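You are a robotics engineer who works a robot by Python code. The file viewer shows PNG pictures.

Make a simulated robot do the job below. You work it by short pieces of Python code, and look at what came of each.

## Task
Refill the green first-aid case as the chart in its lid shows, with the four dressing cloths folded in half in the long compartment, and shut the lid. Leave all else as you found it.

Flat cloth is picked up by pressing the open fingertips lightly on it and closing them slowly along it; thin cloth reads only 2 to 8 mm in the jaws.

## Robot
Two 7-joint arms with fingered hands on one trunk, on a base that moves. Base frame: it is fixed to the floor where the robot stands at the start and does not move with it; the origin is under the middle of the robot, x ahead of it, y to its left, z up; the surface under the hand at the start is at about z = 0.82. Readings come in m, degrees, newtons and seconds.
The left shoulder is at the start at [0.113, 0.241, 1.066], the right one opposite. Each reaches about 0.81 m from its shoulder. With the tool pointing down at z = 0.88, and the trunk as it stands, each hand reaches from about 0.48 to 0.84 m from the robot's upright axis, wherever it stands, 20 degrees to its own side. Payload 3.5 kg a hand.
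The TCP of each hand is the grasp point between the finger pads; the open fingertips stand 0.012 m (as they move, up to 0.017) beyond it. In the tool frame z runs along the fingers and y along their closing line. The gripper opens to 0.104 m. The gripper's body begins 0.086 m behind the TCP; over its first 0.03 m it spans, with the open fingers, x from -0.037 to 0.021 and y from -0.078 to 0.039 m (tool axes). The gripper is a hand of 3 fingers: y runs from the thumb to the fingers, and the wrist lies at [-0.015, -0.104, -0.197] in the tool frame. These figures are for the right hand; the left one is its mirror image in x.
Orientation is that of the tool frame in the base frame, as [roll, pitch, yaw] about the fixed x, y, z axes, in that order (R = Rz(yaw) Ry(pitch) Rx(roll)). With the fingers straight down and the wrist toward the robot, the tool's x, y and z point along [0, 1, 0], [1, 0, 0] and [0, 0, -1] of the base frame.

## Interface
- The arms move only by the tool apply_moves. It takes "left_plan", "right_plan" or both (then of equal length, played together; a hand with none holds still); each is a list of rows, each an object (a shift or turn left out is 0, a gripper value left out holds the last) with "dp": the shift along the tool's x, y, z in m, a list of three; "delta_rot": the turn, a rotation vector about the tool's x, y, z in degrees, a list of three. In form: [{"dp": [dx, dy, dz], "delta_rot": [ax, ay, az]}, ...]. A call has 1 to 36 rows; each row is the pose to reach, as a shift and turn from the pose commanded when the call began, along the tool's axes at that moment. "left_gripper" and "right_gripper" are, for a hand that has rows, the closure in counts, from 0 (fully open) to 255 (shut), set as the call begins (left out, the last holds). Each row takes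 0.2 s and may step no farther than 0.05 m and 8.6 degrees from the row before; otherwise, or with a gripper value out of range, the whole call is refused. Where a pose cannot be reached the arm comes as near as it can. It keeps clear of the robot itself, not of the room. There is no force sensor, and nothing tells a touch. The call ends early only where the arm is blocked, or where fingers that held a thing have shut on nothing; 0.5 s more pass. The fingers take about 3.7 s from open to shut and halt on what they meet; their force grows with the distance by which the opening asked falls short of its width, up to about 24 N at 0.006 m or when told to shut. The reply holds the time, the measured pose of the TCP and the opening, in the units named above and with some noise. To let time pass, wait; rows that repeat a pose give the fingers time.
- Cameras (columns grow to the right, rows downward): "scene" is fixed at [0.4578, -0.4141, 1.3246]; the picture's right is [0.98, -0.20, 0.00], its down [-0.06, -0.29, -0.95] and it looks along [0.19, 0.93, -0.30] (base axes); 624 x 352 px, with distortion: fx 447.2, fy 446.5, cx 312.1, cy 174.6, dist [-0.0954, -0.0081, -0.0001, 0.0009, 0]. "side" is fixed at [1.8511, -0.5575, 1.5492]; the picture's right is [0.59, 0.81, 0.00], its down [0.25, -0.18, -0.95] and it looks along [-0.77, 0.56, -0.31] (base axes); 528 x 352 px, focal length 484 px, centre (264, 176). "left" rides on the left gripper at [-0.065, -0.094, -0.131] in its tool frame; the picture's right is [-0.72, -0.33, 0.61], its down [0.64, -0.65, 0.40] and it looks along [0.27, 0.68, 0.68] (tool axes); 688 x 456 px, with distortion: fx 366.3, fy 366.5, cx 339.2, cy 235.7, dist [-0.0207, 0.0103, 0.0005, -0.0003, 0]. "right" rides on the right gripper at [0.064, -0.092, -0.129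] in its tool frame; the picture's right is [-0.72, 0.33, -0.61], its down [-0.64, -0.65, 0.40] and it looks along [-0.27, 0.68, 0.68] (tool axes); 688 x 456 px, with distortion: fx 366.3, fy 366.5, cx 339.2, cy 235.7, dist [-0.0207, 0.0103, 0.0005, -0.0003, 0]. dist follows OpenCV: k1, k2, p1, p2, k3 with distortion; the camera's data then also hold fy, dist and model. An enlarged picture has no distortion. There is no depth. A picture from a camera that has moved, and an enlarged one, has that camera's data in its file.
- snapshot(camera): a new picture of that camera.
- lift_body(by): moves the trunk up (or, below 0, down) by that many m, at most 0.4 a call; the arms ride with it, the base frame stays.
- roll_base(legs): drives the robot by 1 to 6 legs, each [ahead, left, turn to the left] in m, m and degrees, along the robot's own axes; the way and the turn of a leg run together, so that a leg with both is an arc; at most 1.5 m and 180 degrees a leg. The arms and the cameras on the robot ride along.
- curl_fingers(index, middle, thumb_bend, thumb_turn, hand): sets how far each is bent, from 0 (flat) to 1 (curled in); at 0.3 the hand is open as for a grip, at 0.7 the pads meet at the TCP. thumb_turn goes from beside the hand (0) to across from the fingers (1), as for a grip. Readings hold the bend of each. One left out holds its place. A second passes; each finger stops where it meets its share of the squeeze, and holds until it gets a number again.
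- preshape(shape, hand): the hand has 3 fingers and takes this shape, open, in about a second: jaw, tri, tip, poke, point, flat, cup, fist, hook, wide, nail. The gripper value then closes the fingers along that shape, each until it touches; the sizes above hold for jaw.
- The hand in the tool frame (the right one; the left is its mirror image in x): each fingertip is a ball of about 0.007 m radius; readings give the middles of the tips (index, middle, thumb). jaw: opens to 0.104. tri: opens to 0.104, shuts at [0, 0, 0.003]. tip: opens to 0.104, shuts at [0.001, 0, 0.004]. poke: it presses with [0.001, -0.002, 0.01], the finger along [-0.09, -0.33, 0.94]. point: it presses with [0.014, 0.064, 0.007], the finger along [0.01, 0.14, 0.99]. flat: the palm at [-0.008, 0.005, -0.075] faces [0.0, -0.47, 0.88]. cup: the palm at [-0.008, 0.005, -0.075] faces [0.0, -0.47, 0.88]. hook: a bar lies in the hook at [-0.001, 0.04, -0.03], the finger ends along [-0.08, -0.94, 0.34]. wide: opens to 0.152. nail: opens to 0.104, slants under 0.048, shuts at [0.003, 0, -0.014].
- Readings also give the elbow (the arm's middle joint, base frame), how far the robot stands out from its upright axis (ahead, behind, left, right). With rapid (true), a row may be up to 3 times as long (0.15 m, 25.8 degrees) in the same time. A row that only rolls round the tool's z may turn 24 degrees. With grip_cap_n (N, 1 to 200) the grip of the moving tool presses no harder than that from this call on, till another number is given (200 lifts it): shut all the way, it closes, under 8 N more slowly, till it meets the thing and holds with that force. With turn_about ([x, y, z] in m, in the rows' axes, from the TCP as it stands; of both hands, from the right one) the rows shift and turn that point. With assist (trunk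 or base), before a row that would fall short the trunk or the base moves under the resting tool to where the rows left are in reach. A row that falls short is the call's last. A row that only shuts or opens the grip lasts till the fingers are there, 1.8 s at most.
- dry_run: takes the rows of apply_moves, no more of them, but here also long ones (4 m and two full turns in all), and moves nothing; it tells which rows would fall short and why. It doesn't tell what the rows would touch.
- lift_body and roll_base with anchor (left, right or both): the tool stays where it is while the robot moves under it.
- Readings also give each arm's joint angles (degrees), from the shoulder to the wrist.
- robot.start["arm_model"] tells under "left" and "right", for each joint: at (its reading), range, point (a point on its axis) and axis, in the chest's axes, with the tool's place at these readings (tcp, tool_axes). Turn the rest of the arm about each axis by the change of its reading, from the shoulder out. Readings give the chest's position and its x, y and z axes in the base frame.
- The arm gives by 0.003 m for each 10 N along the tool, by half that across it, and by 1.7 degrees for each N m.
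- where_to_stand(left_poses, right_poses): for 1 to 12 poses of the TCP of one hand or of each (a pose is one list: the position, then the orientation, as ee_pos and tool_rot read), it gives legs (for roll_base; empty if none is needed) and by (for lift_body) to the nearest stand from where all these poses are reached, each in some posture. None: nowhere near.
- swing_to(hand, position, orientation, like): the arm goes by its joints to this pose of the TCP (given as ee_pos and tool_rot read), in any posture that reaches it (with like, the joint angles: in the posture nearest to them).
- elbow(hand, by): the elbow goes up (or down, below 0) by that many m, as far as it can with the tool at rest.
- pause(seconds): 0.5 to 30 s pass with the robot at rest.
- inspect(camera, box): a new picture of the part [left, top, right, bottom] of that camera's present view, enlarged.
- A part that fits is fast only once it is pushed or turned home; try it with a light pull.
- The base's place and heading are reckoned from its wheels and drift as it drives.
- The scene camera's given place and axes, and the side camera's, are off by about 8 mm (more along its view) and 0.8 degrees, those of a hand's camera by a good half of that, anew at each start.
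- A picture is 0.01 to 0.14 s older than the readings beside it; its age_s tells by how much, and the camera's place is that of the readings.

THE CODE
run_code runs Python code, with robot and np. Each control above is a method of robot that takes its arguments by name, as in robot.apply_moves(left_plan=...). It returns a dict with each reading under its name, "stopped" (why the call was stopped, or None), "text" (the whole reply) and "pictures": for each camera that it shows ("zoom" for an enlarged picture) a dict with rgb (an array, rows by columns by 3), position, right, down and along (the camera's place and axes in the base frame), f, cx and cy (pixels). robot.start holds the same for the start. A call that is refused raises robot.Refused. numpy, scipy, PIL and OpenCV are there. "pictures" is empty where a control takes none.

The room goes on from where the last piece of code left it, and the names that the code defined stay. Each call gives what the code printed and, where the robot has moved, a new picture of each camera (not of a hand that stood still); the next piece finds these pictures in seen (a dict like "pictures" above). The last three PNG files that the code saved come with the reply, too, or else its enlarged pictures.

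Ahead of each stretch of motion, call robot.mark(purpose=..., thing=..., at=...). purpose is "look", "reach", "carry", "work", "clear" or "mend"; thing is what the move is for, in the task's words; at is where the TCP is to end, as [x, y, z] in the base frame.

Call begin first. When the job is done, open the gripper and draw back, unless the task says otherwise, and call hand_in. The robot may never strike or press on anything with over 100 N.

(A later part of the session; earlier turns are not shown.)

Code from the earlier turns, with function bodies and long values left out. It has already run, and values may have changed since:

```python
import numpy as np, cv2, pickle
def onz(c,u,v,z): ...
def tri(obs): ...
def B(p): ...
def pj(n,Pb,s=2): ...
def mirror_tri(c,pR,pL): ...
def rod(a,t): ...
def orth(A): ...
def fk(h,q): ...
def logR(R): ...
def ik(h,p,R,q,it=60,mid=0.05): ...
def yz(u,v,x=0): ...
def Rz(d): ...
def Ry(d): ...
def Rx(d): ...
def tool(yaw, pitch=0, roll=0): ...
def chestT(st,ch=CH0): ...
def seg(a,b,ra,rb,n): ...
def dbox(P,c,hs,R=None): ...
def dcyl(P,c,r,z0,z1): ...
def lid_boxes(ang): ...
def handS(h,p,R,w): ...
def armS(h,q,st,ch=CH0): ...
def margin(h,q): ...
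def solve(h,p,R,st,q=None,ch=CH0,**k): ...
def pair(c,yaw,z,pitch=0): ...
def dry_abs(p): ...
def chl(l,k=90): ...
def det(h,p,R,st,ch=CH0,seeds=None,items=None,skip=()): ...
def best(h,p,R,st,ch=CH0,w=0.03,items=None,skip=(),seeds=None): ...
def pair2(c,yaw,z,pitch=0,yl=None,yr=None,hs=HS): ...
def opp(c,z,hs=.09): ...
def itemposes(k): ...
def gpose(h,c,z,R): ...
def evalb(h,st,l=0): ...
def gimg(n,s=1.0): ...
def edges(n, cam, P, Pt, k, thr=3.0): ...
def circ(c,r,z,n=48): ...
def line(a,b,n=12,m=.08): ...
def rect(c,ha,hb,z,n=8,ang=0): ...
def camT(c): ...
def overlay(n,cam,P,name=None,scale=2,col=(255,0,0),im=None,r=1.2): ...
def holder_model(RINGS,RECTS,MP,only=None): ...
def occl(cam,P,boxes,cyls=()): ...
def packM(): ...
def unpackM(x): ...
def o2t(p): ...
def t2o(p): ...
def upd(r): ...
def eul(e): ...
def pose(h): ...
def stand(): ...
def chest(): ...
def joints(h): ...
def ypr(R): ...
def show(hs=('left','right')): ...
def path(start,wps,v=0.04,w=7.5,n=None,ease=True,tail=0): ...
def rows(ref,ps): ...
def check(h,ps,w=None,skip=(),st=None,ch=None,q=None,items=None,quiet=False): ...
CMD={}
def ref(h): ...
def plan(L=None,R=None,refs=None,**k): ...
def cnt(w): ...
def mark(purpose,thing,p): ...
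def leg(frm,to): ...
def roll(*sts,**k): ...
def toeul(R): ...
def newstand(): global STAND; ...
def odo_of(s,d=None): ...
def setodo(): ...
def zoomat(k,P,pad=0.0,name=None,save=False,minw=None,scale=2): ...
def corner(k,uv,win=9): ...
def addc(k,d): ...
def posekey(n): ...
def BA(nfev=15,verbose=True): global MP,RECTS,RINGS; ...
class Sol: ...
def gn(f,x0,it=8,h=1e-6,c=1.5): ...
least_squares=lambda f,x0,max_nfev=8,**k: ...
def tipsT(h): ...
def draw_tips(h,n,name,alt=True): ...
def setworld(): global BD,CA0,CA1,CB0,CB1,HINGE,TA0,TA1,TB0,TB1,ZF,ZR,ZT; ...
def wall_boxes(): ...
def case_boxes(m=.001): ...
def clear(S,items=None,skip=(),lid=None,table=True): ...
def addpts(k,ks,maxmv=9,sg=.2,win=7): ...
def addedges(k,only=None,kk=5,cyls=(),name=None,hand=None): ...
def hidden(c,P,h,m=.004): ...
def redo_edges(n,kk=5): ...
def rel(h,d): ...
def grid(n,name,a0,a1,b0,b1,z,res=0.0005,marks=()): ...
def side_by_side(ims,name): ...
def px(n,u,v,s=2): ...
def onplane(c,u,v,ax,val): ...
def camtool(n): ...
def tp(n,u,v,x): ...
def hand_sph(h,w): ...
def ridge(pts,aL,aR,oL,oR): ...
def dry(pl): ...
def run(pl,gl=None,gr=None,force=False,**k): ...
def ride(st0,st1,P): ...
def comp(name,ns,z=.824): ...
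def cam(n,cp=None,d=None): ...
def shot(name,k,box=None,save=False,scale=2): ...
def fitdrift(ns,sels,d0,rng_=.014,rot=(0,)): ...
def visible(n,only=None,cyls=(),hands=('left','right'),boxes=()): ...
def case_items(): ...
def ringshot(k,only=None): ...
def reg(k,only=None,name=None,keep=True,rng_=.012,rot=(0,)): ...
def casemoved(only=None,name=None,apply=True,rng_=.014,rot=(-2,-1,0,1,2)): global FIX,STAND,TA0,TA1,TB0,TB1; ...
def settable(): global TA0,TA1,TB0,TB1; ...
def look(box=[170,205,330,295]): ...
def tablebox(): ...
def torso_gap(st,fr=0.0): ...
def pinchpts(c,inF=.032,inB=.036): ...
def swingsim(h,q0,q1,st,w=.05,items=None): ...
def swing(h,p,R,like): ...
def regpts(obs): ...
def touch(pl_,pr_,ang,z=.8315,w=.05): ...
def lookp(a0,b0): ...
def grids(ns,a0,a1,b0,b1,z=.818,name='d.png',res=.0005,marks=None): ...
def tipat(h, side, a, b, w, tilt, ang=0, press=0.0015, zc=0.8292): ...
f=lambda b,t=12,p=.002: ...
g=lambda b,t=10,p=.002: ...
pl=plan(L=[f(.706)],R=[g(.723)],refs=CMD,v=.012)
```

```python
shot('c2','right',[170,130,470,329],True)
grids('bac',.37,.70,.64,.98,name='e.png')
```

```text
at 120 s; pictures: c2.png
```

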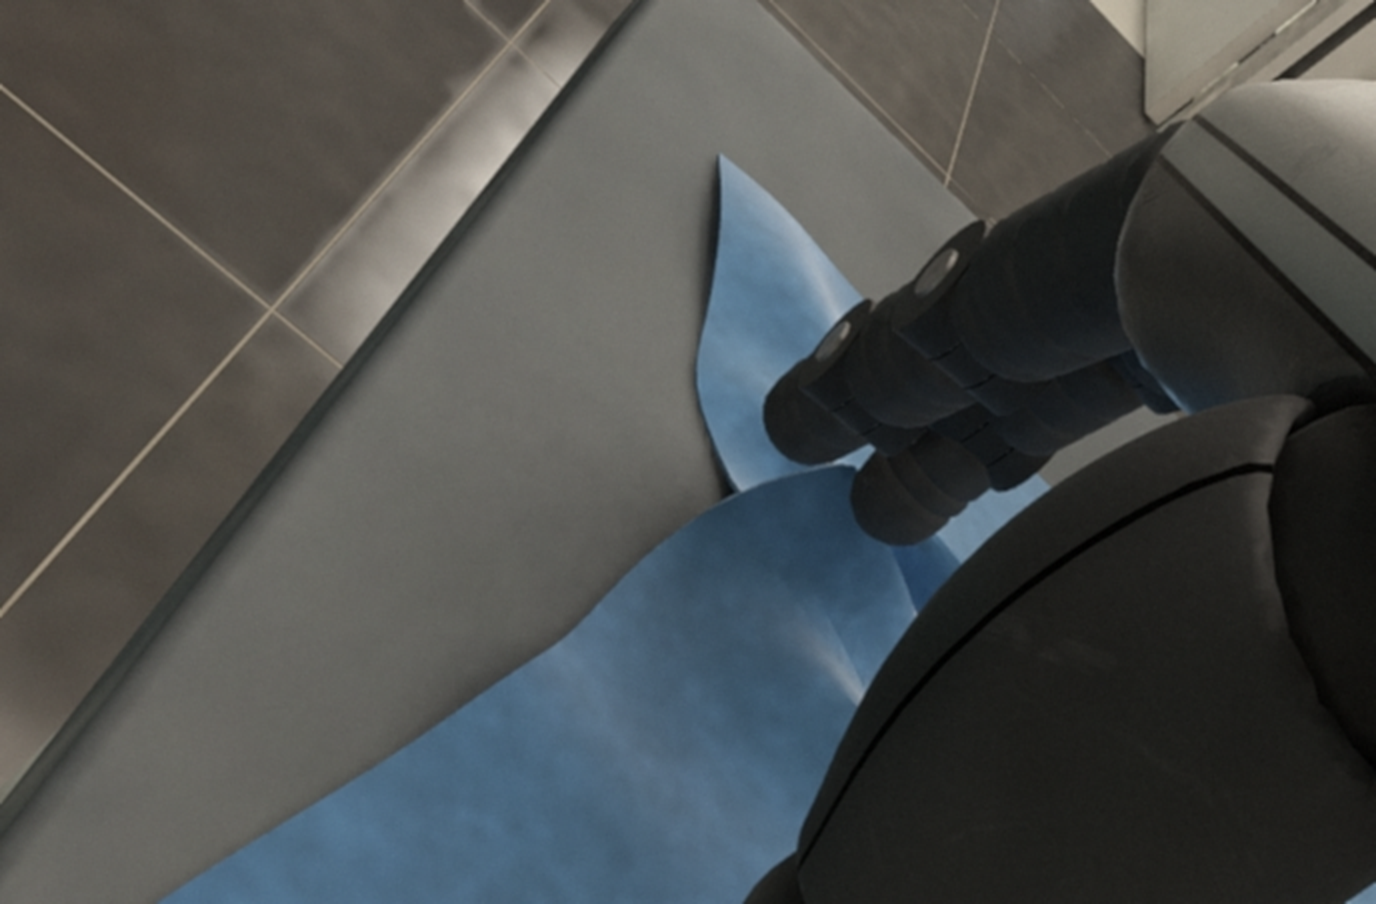

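```python
grids('bac',.37,.70,.65,.96,name='e.png')
```

```text
at 120 s; pictures: e.png
```

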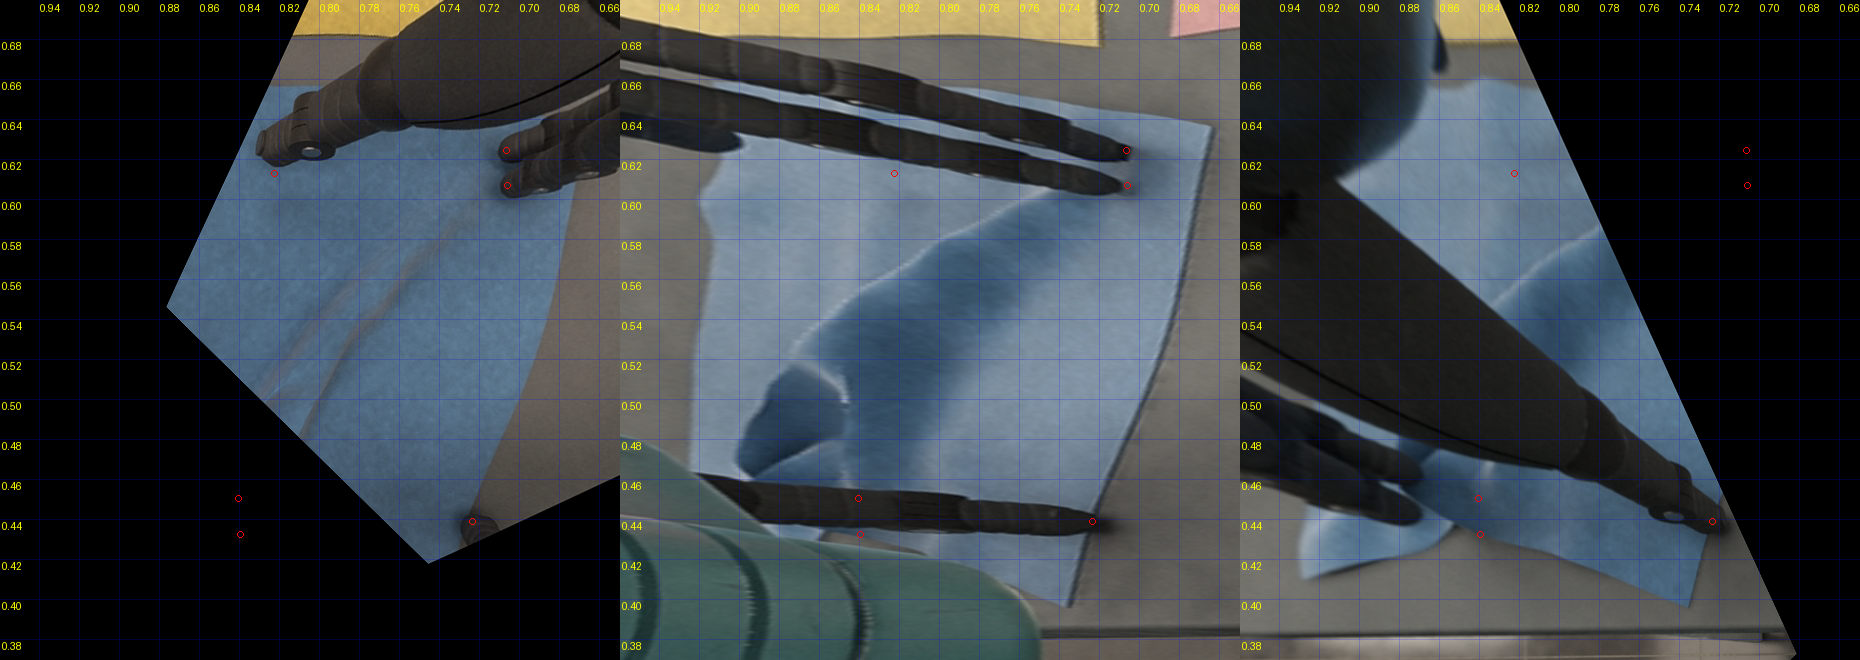

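```python
mark('reach','blue dressing cloth',np.array([.456,.848,.835]))
RL=tool(-94,.25); RR=tool(90,.3)
L=[rel('left',[0,0,.010]),(np.array([.624,.79,.848]),RL),(np.array([.624,.79,.838]),RL)]
R=[rel('right',[0,0,.018]),(np.array([.45,.83,.866]),tool(90,4)),(np.array([.456,.846,.858]),RR),(np.array([.456,.846,.842]),RR)]
pl=plan(L=L,R=R,refs=CMD,v=.016)
for h in pl: check(h,pl[h][1],w=.085,skip=('table',))
run(pl,cnt(.086),cnt(.066))
shot('b','left',None); shot('c','right',None,True); zoomat('scene',np.r_[tipsT('left'),tipsT('right')]-[0,0,.01],25,'a',True)
grids('bac',.37,.70,.65,.96,name='e.png'); print(tipsT('left'),tipsT('right'))
```

```text
left: n=9 ikerr=0.0000 margin=(37, 4) hand=(0.3273, 'case', 0) arm=(0.437, 'lid', 0) self=(0.078, 1) qend=[ 88.  52. -74. 107.  95. -61. -24.]
  right: n=9 ikerr=0.0000 margin=(26, 6) hand=(0.2665, 'case', 0) arm=(0.1217, 'case', 0) self=(0.02, 6) qend=[101.   3. -92. 104.  92. -52. -11.]
  dry: every row is in reach
  left at [0.624  0.7905 0.8386] [-94.2   0.1   0. ] err mm [0.  0.5 0.6] w 0.0858
  right at [0.4559 0.8461 0.8426] [90.2  0.5  0. ] err mm [-0.1  0.1  0.6] w 0.0665
[[0.6149 0.7411 0.8352]
 [0.6315 0.7384 0.8351]
 [0.6277 0.8422 0.8355]] [[0.4493 0.8861 0.8387]
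 [0.4664 0.8861 0.8387]
 [0.4559 0.8049 0.84  ]]
at 122 s; pictures: scene, right, left, side, c.png, a.png, e.png
```

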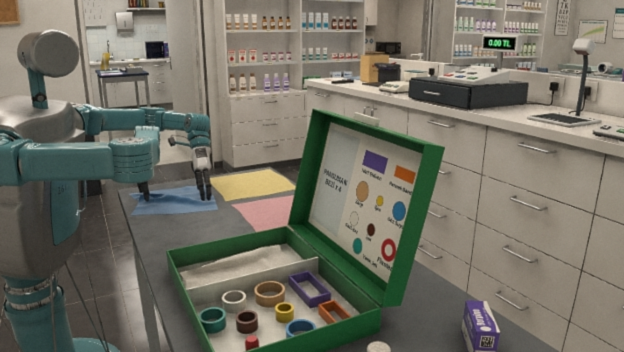

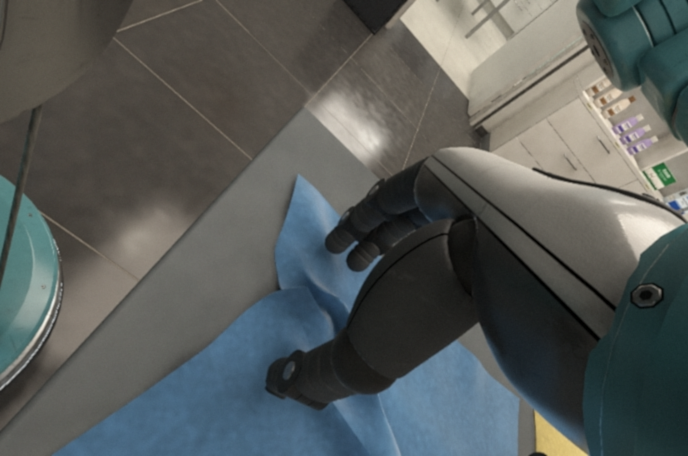

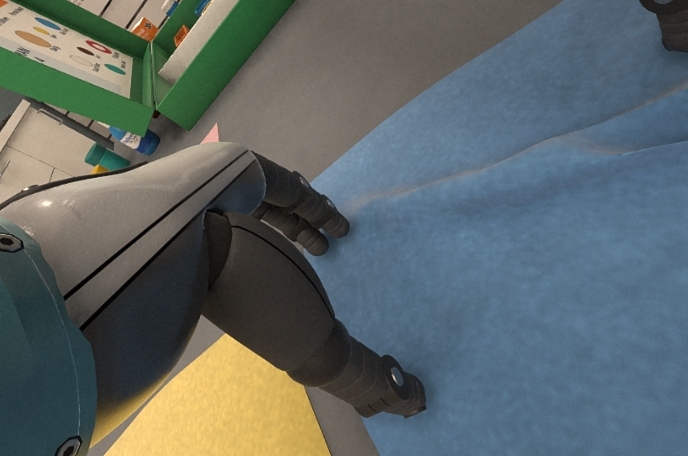

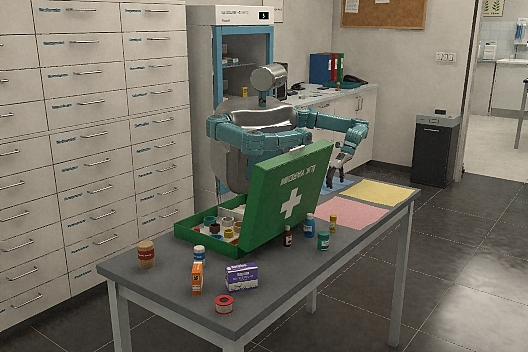

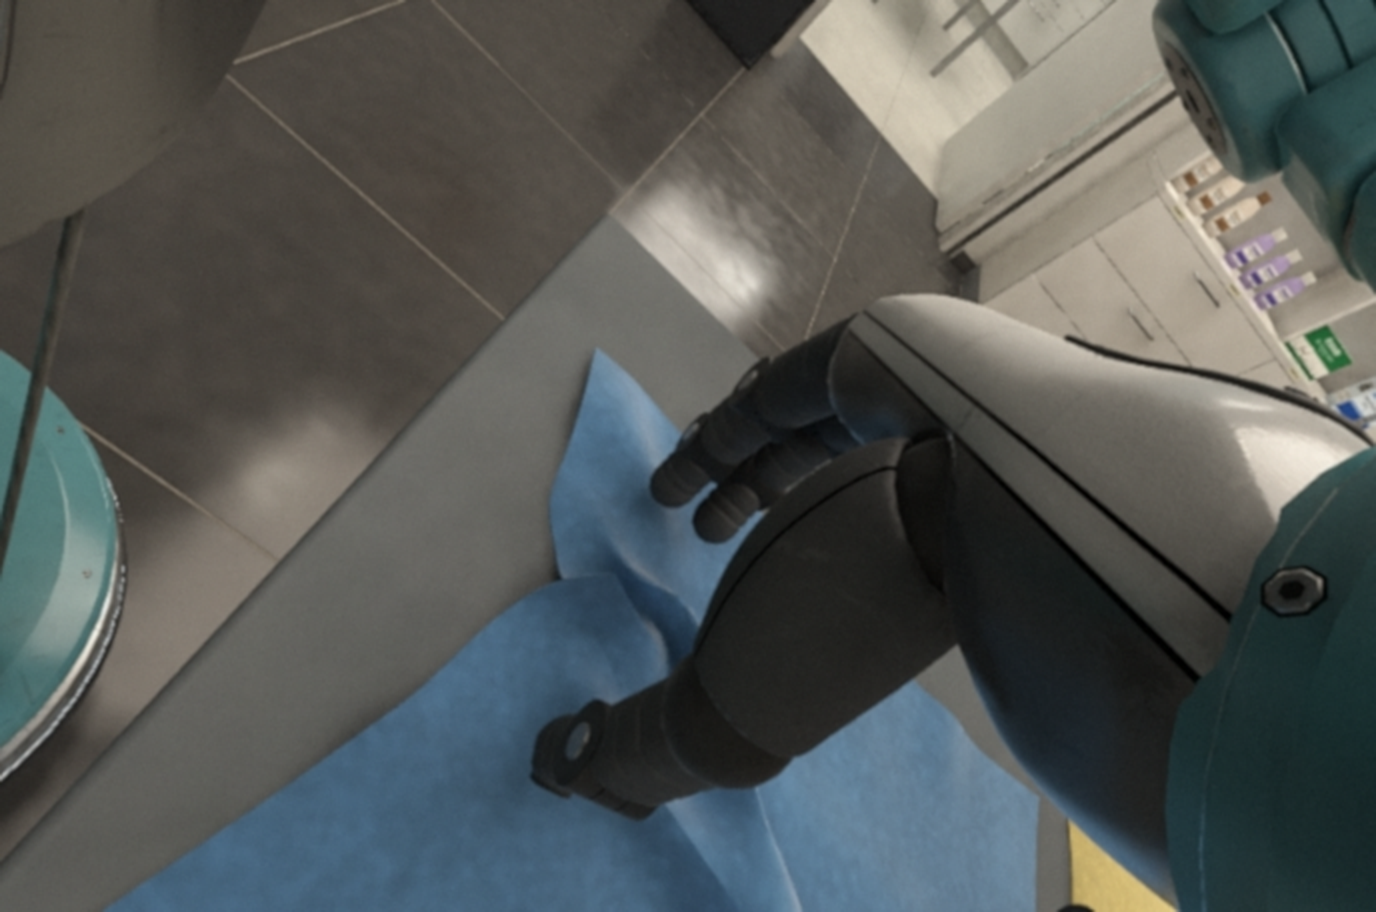

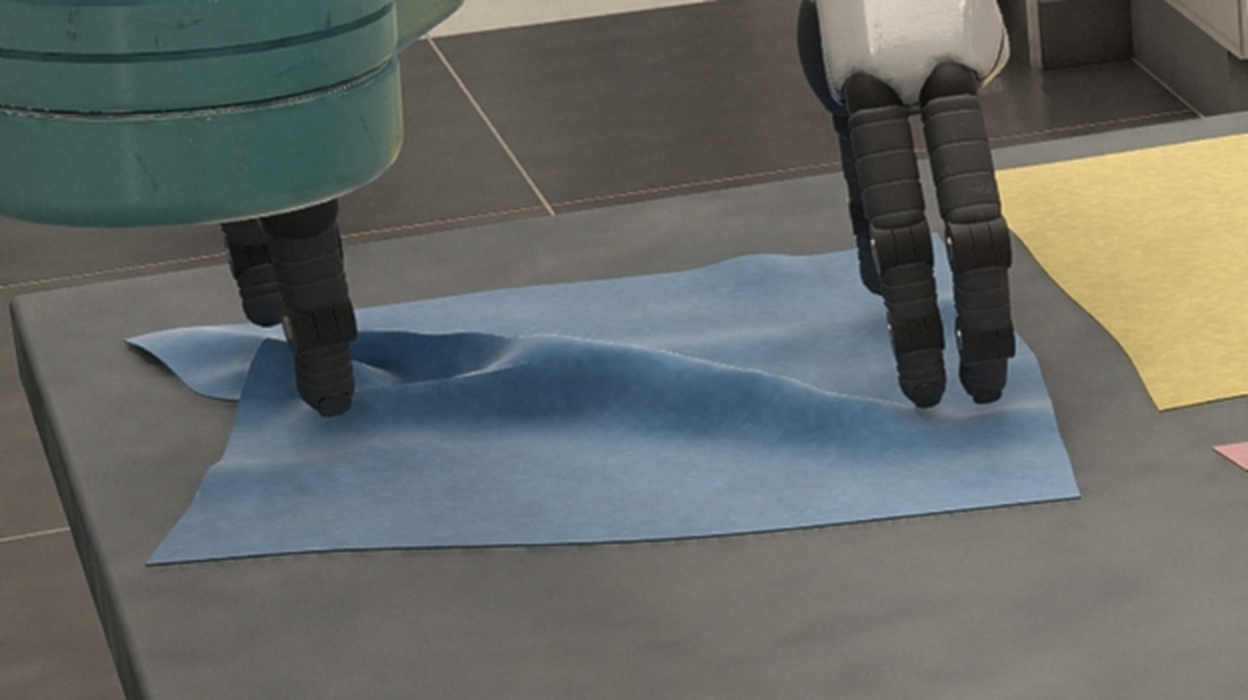

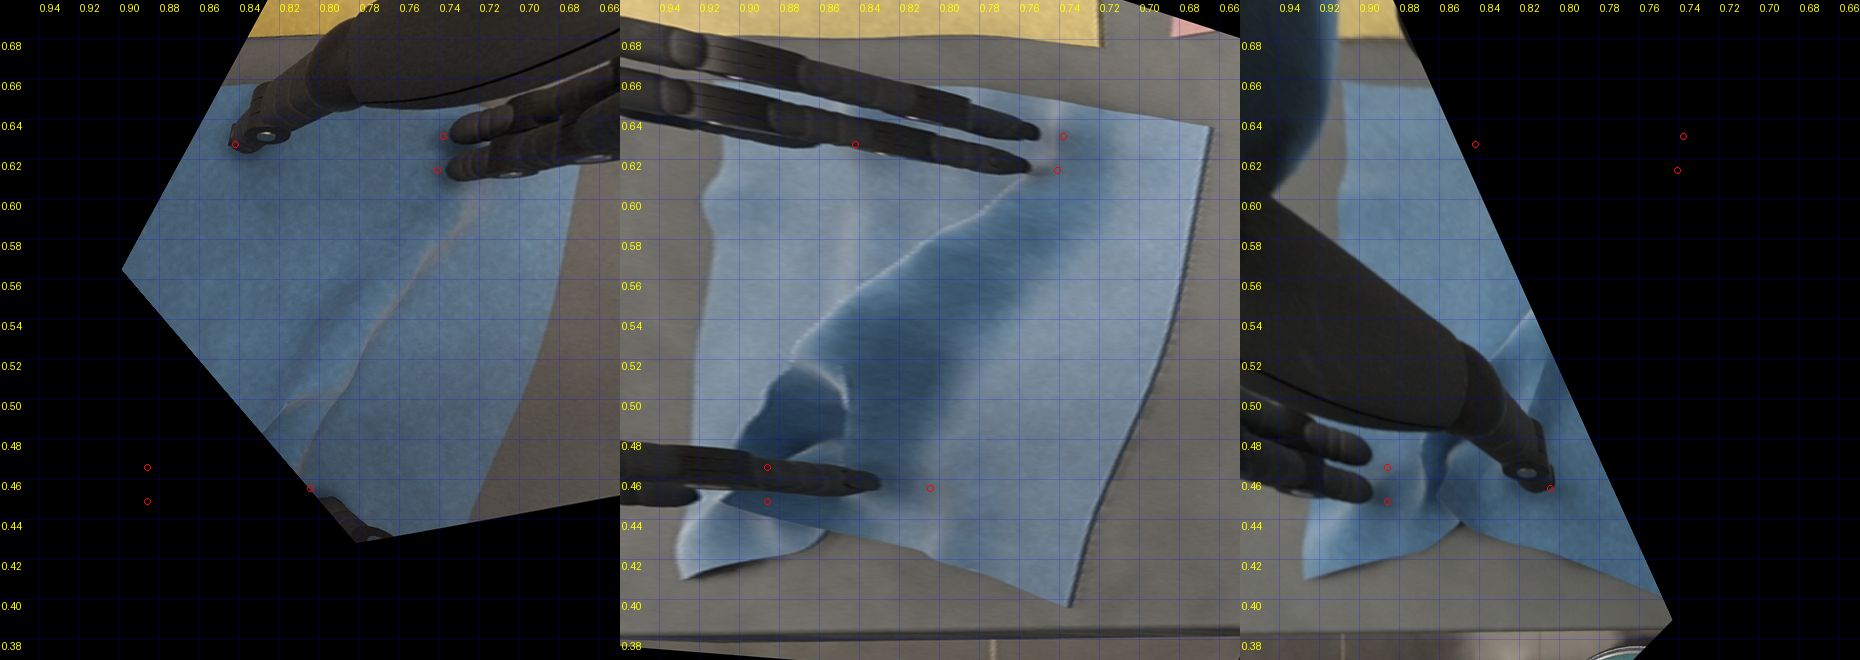

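```python
mark('mend','blue dressing cloth',np.array([.435,.75,.836]))
g=lambda a,b,t=12,p=.0035: tipat('right',-1,a,b,.066,t,press=p)
pl=plan(R=[g(.452,.80,5,-.022),g(.44,.772,12,-.014),g(.438,.768,12,-.004),g(.438,.767)],refs=CMD,v=.012); run(pl); print(tipsT('right'))
pl=plan(R=[g(.432,.709)],refs=CMD,v=.012); run(pl); print(tipsT('right'))
shot('b','left',None); shot('c','right',None); zoomat('scene',np.r_[tipsT('left'),tipsT('right')]-[0,0,.01],25,'a',True)
grids('bac',.37,.70,.65,.96,name='e.png')
```

```text
dry: every row is in reach
  right at [0.4374 0.8062 0.8401] [89.9 11.9 -0.1] err mm [-0.6  0.2  3. ] w 0.0662
[[0.431  0.8462 0.8442]
 [0.4481 0.8461 0.8442]
 [0.4371 0.7664 0.8295]]
  dry: every row is in reach
  right at [0.4316 0.7502 0.8403] [90.  12.2 -0.1] err mm [-0.4  2.2  3.2] w 0.0685
[[0.4251 0.7902 0.8446]
 [0.4422 0.7901 0.8446]
 [0.4314 0.7104 0.8294]]
at 126 s; pictures: scene, right, side, a.png, e.png
```

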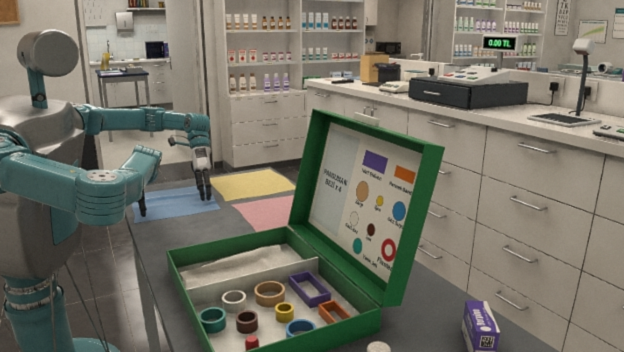

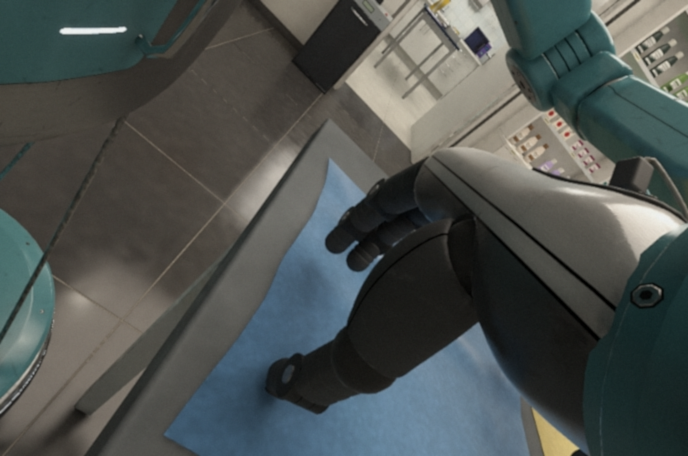

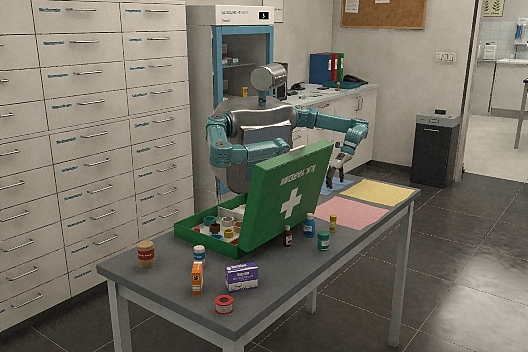

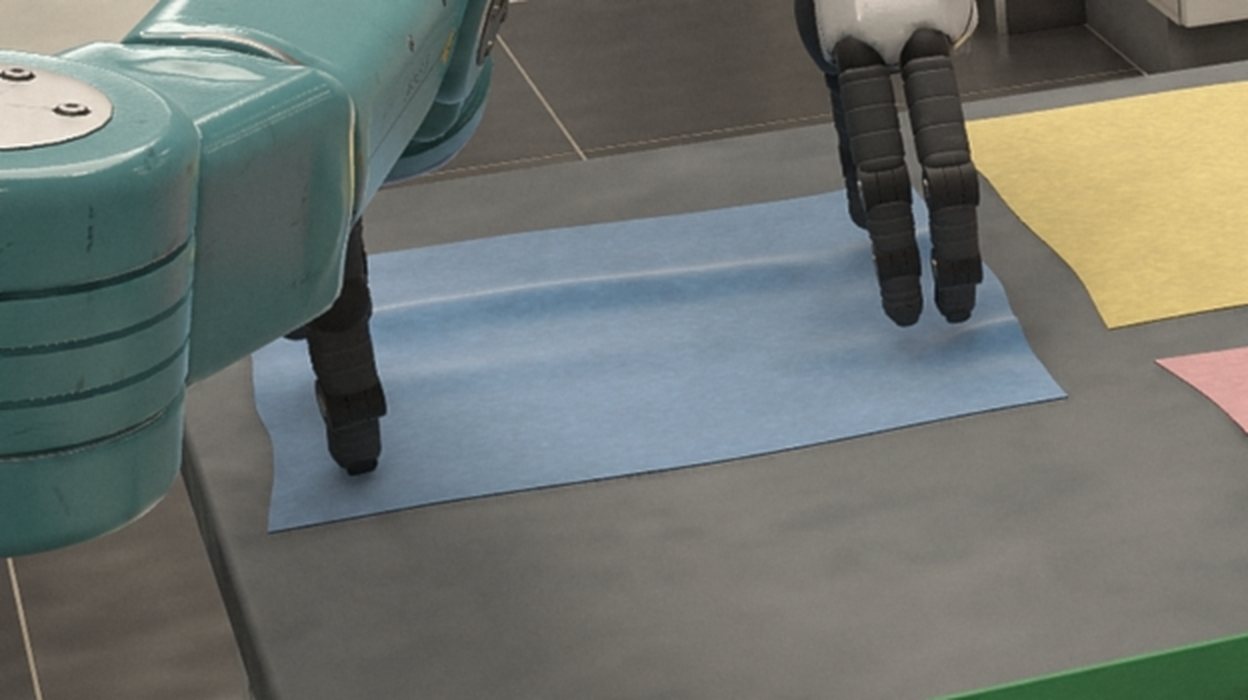

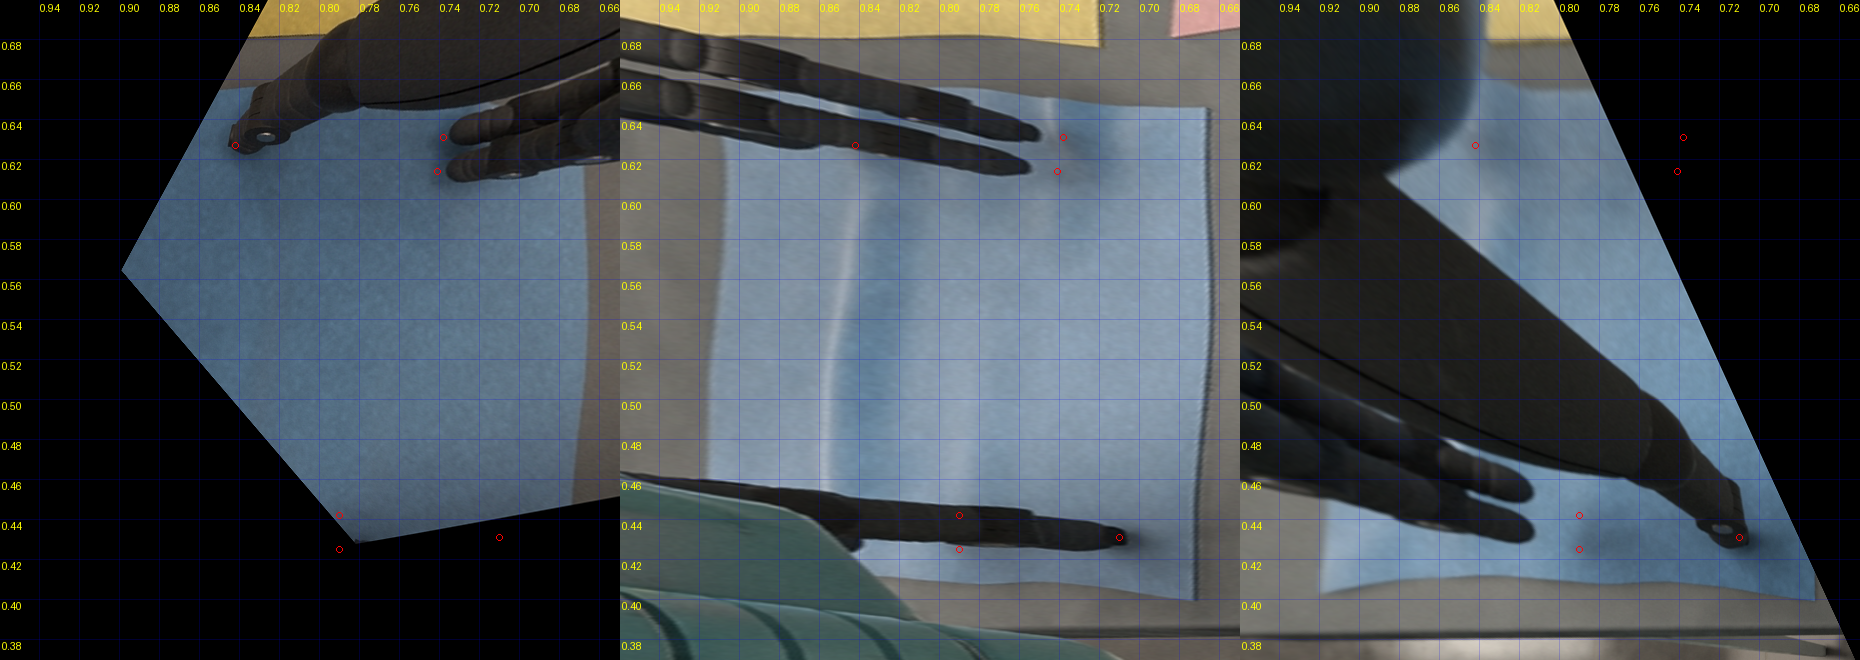

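```python
mark('reach','blue dressing cloth',np.array([.442,.795,.8305]))
RL=tool(-92,.4); RR=tool(90,.3)
L=[(np.array([.622,.787,.8375]),RL),(np.array([.622,.787,.8305]),RL)]
R=[rel('right',[0,0,.012]),(np.array([.442,.795,.844]),RR),(np.array([.442,.795,.838]),RR)]
pl=plan(R=R,refs=CMD,v=.014); run(pl,None,cnt(.086))
pl=plan(L=L[1:],R=[(np.array([.442,.795,.8300]),RR)],refs=CMD,n=3); run(pl); show()
shot('b','left',[230,150,530,349+90],True); shot('c','right',[200,200,500,399+30],True)
```

```text
dry: every row is in reach
  right at [0.4415 0.7947 0.8381] [90.2  0.3  0. ] err mm [-0.5 -0.3  0.1] w 0.0862
  dry: every row is in reach
  left at [0.6221 0.787  0.8321] [-92.1   0.4   0.5] err mm [0.1 0.  1.6] w 0.0856
  right at [0.4414 0.7948 0.8311] [90.2  0.4 -0.1] err mm [-0.6 -0.2  1.1] w 0.086
t 129.1 stand [  0.0874   0.8216 -19.6017] chest [0.0923 0.0022 1.0719]
  left [0.6221 0.787  0.8321] [-92.1   0.4   0.5] w 0.0856 q [89.1, 52.2, -76.9, 108.4, 93.1, -57.8, -20.9] tips [[-0.0055, 0.0499, 0.0035], [0.0114, 0.0499, 0.0038], [-0.0001, -0.0519, 0.003]]
  right [0.4414 0.7948 0.8311] [90.2  0.4 -0.1] w 0.086 q [102.1, 13.1, -94.8, 112.7, 93.3, -49.4, -13.3] tips [[0.0059, 0.0503, 0.0043], [-0.011, 0.0498, 0.0044], [0.0005, -0.0507, 0.0026]]
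at 129 s; pictures: scene, right, left, side, b.png, c.png
```

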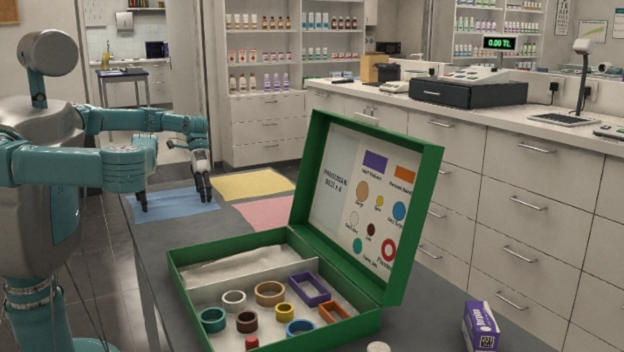

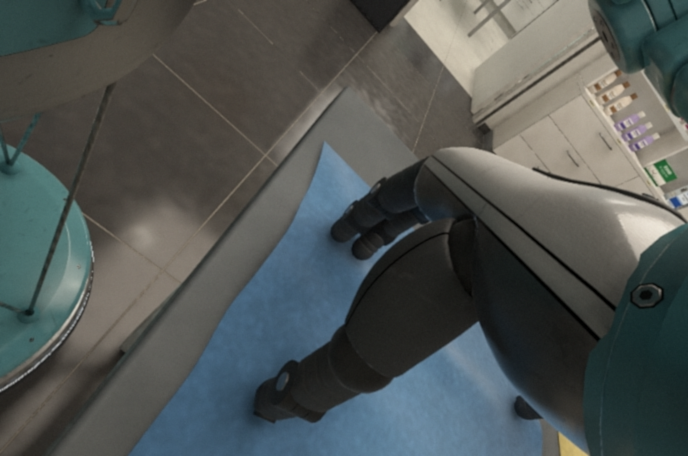

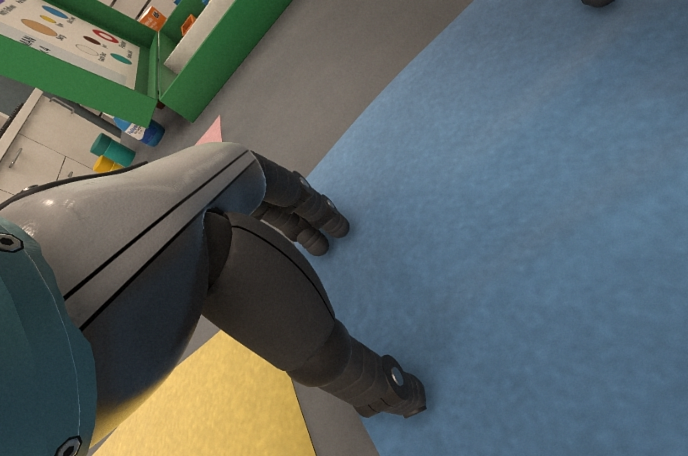

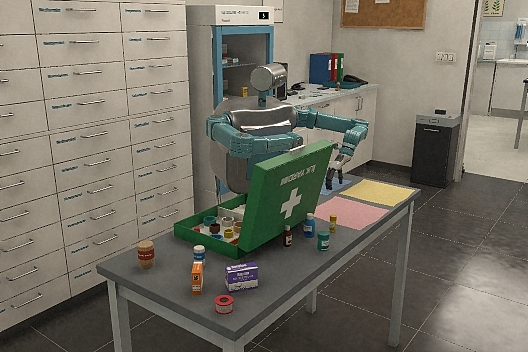

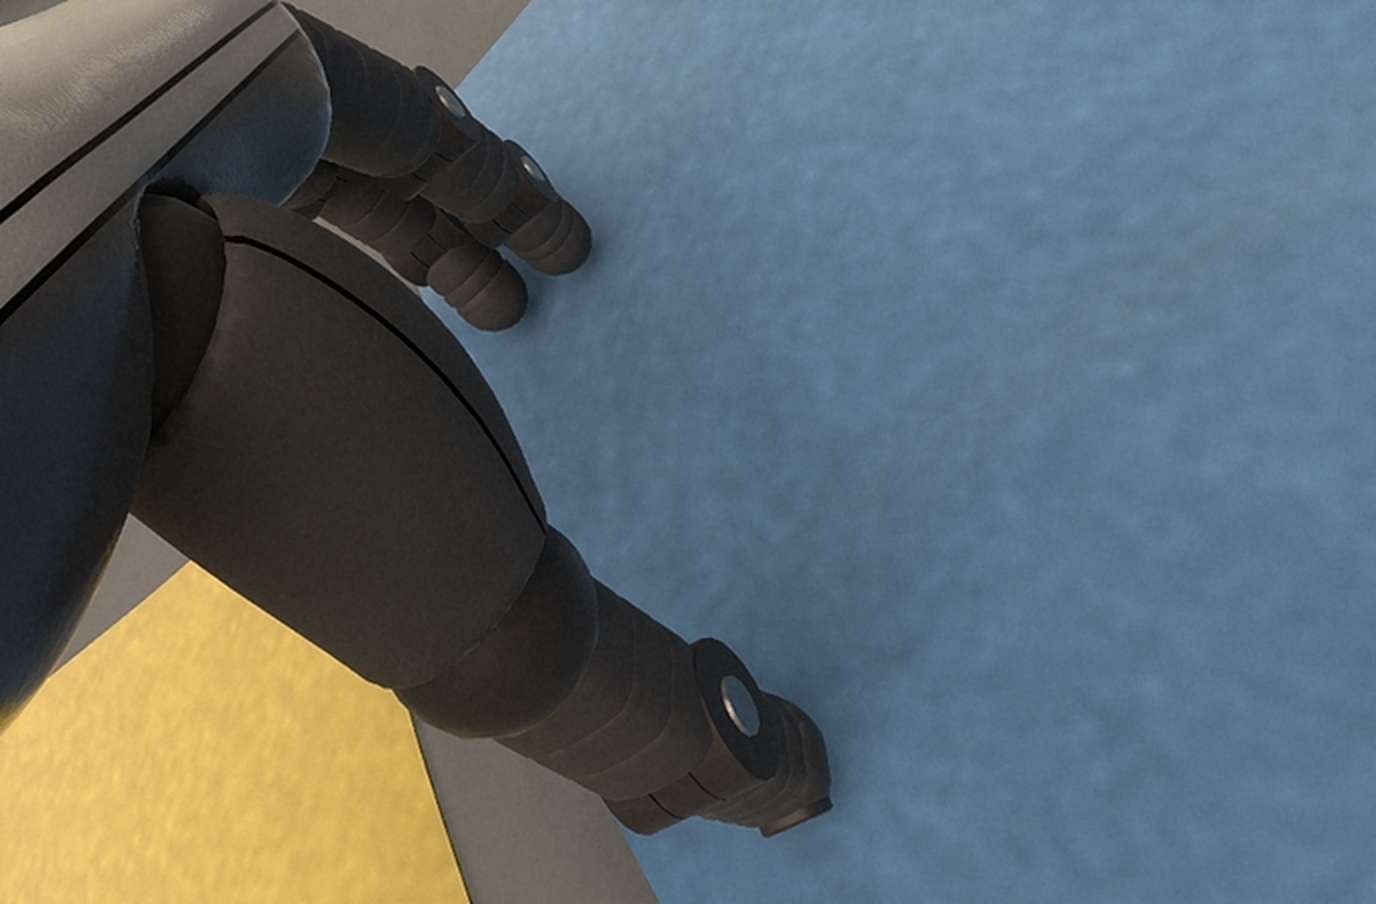

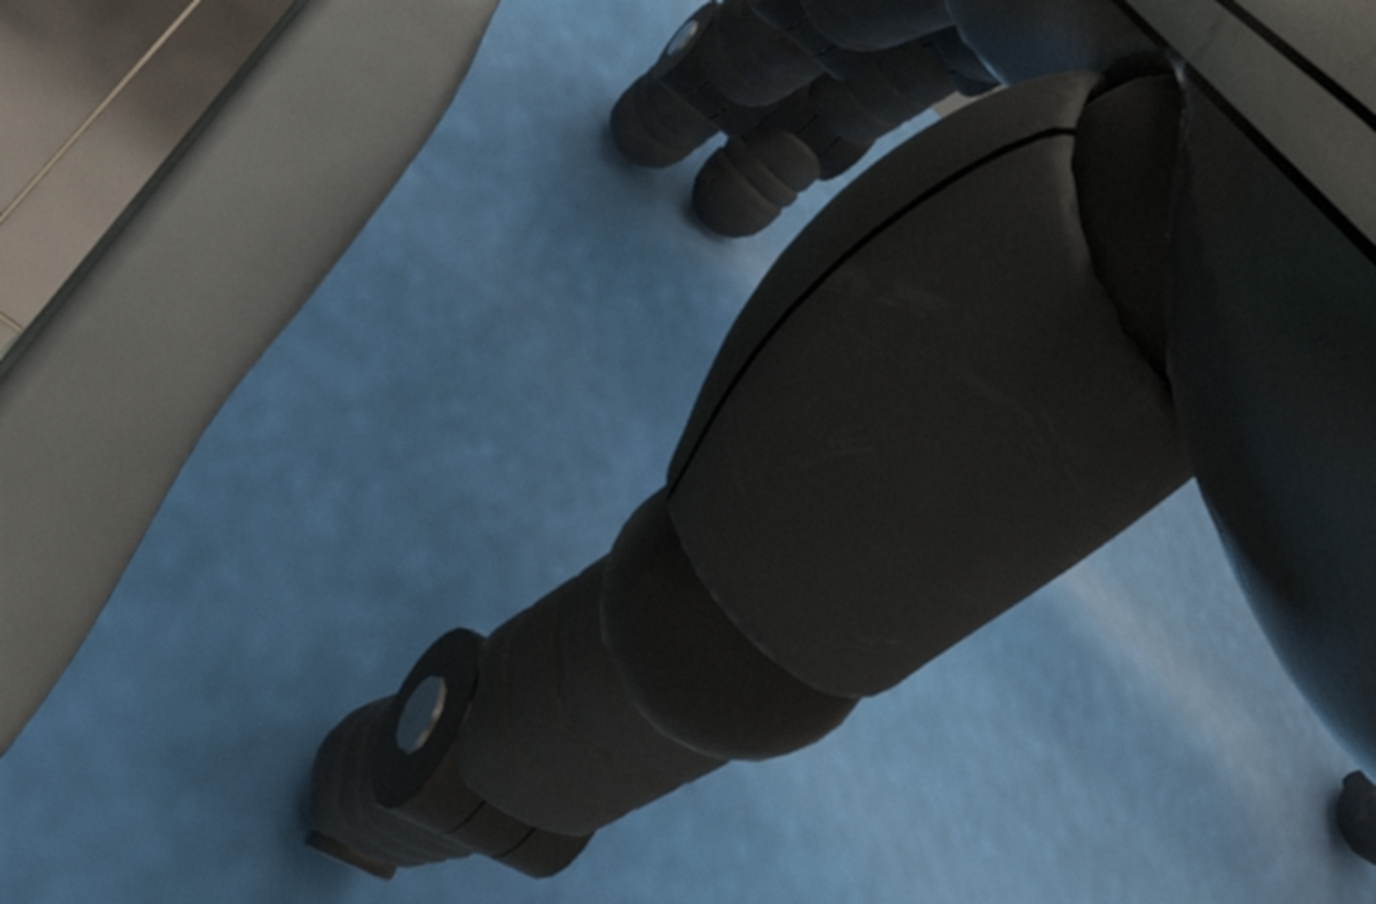

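```python
pl=plan(L=[CMD['left']],R=[CMD['right']],refs=CMD,n=16,ease=False)
run(pl,255,255); show(); lookp(0,0)
```

```text
dry: every row is in reach
  left at [0.6217 0.787  0.8317] [-92.2   0.3   0.5] err mm [-0.3  0.   1.2] w 0.0016
  right at [0.4414 0.7957 0.832 ] [90.2  0.4 -0.1] err mm [-0.6  0.7  2. ] w 0.0
t 136.5 stand [  0.0874   0.8216 -19.6017] chest [0.0923 0.0024 1.0718]
  left [0.6217 0.787  0.8317] [-92.2   0.3   0.5] w 0.0016 q [89.2, 52.1, -77.0, 108.4, 92.9, -57.9, -20.7] tips [[-0.0085, 0.0088, 0.0026], [0.0097, -0.0029, 0.0034], [-0.0039, -0.0049, 0.0002]]
  right [0.4414 0.7957 0.832 ] [90.2  0.4 -0.1] w 0.0 q [102.2, 13.0, -94.7, 112.6, 93.3, -49.5, -13.2] tips [[0.0059, -0.0003, 0.0031], [-0.0103, -0.0001, 0.0029], [0.0009, -0.0138, 0.0019]]
at 137 s; pictures: scene, right, left, side, b.png, c.png, a.png
```

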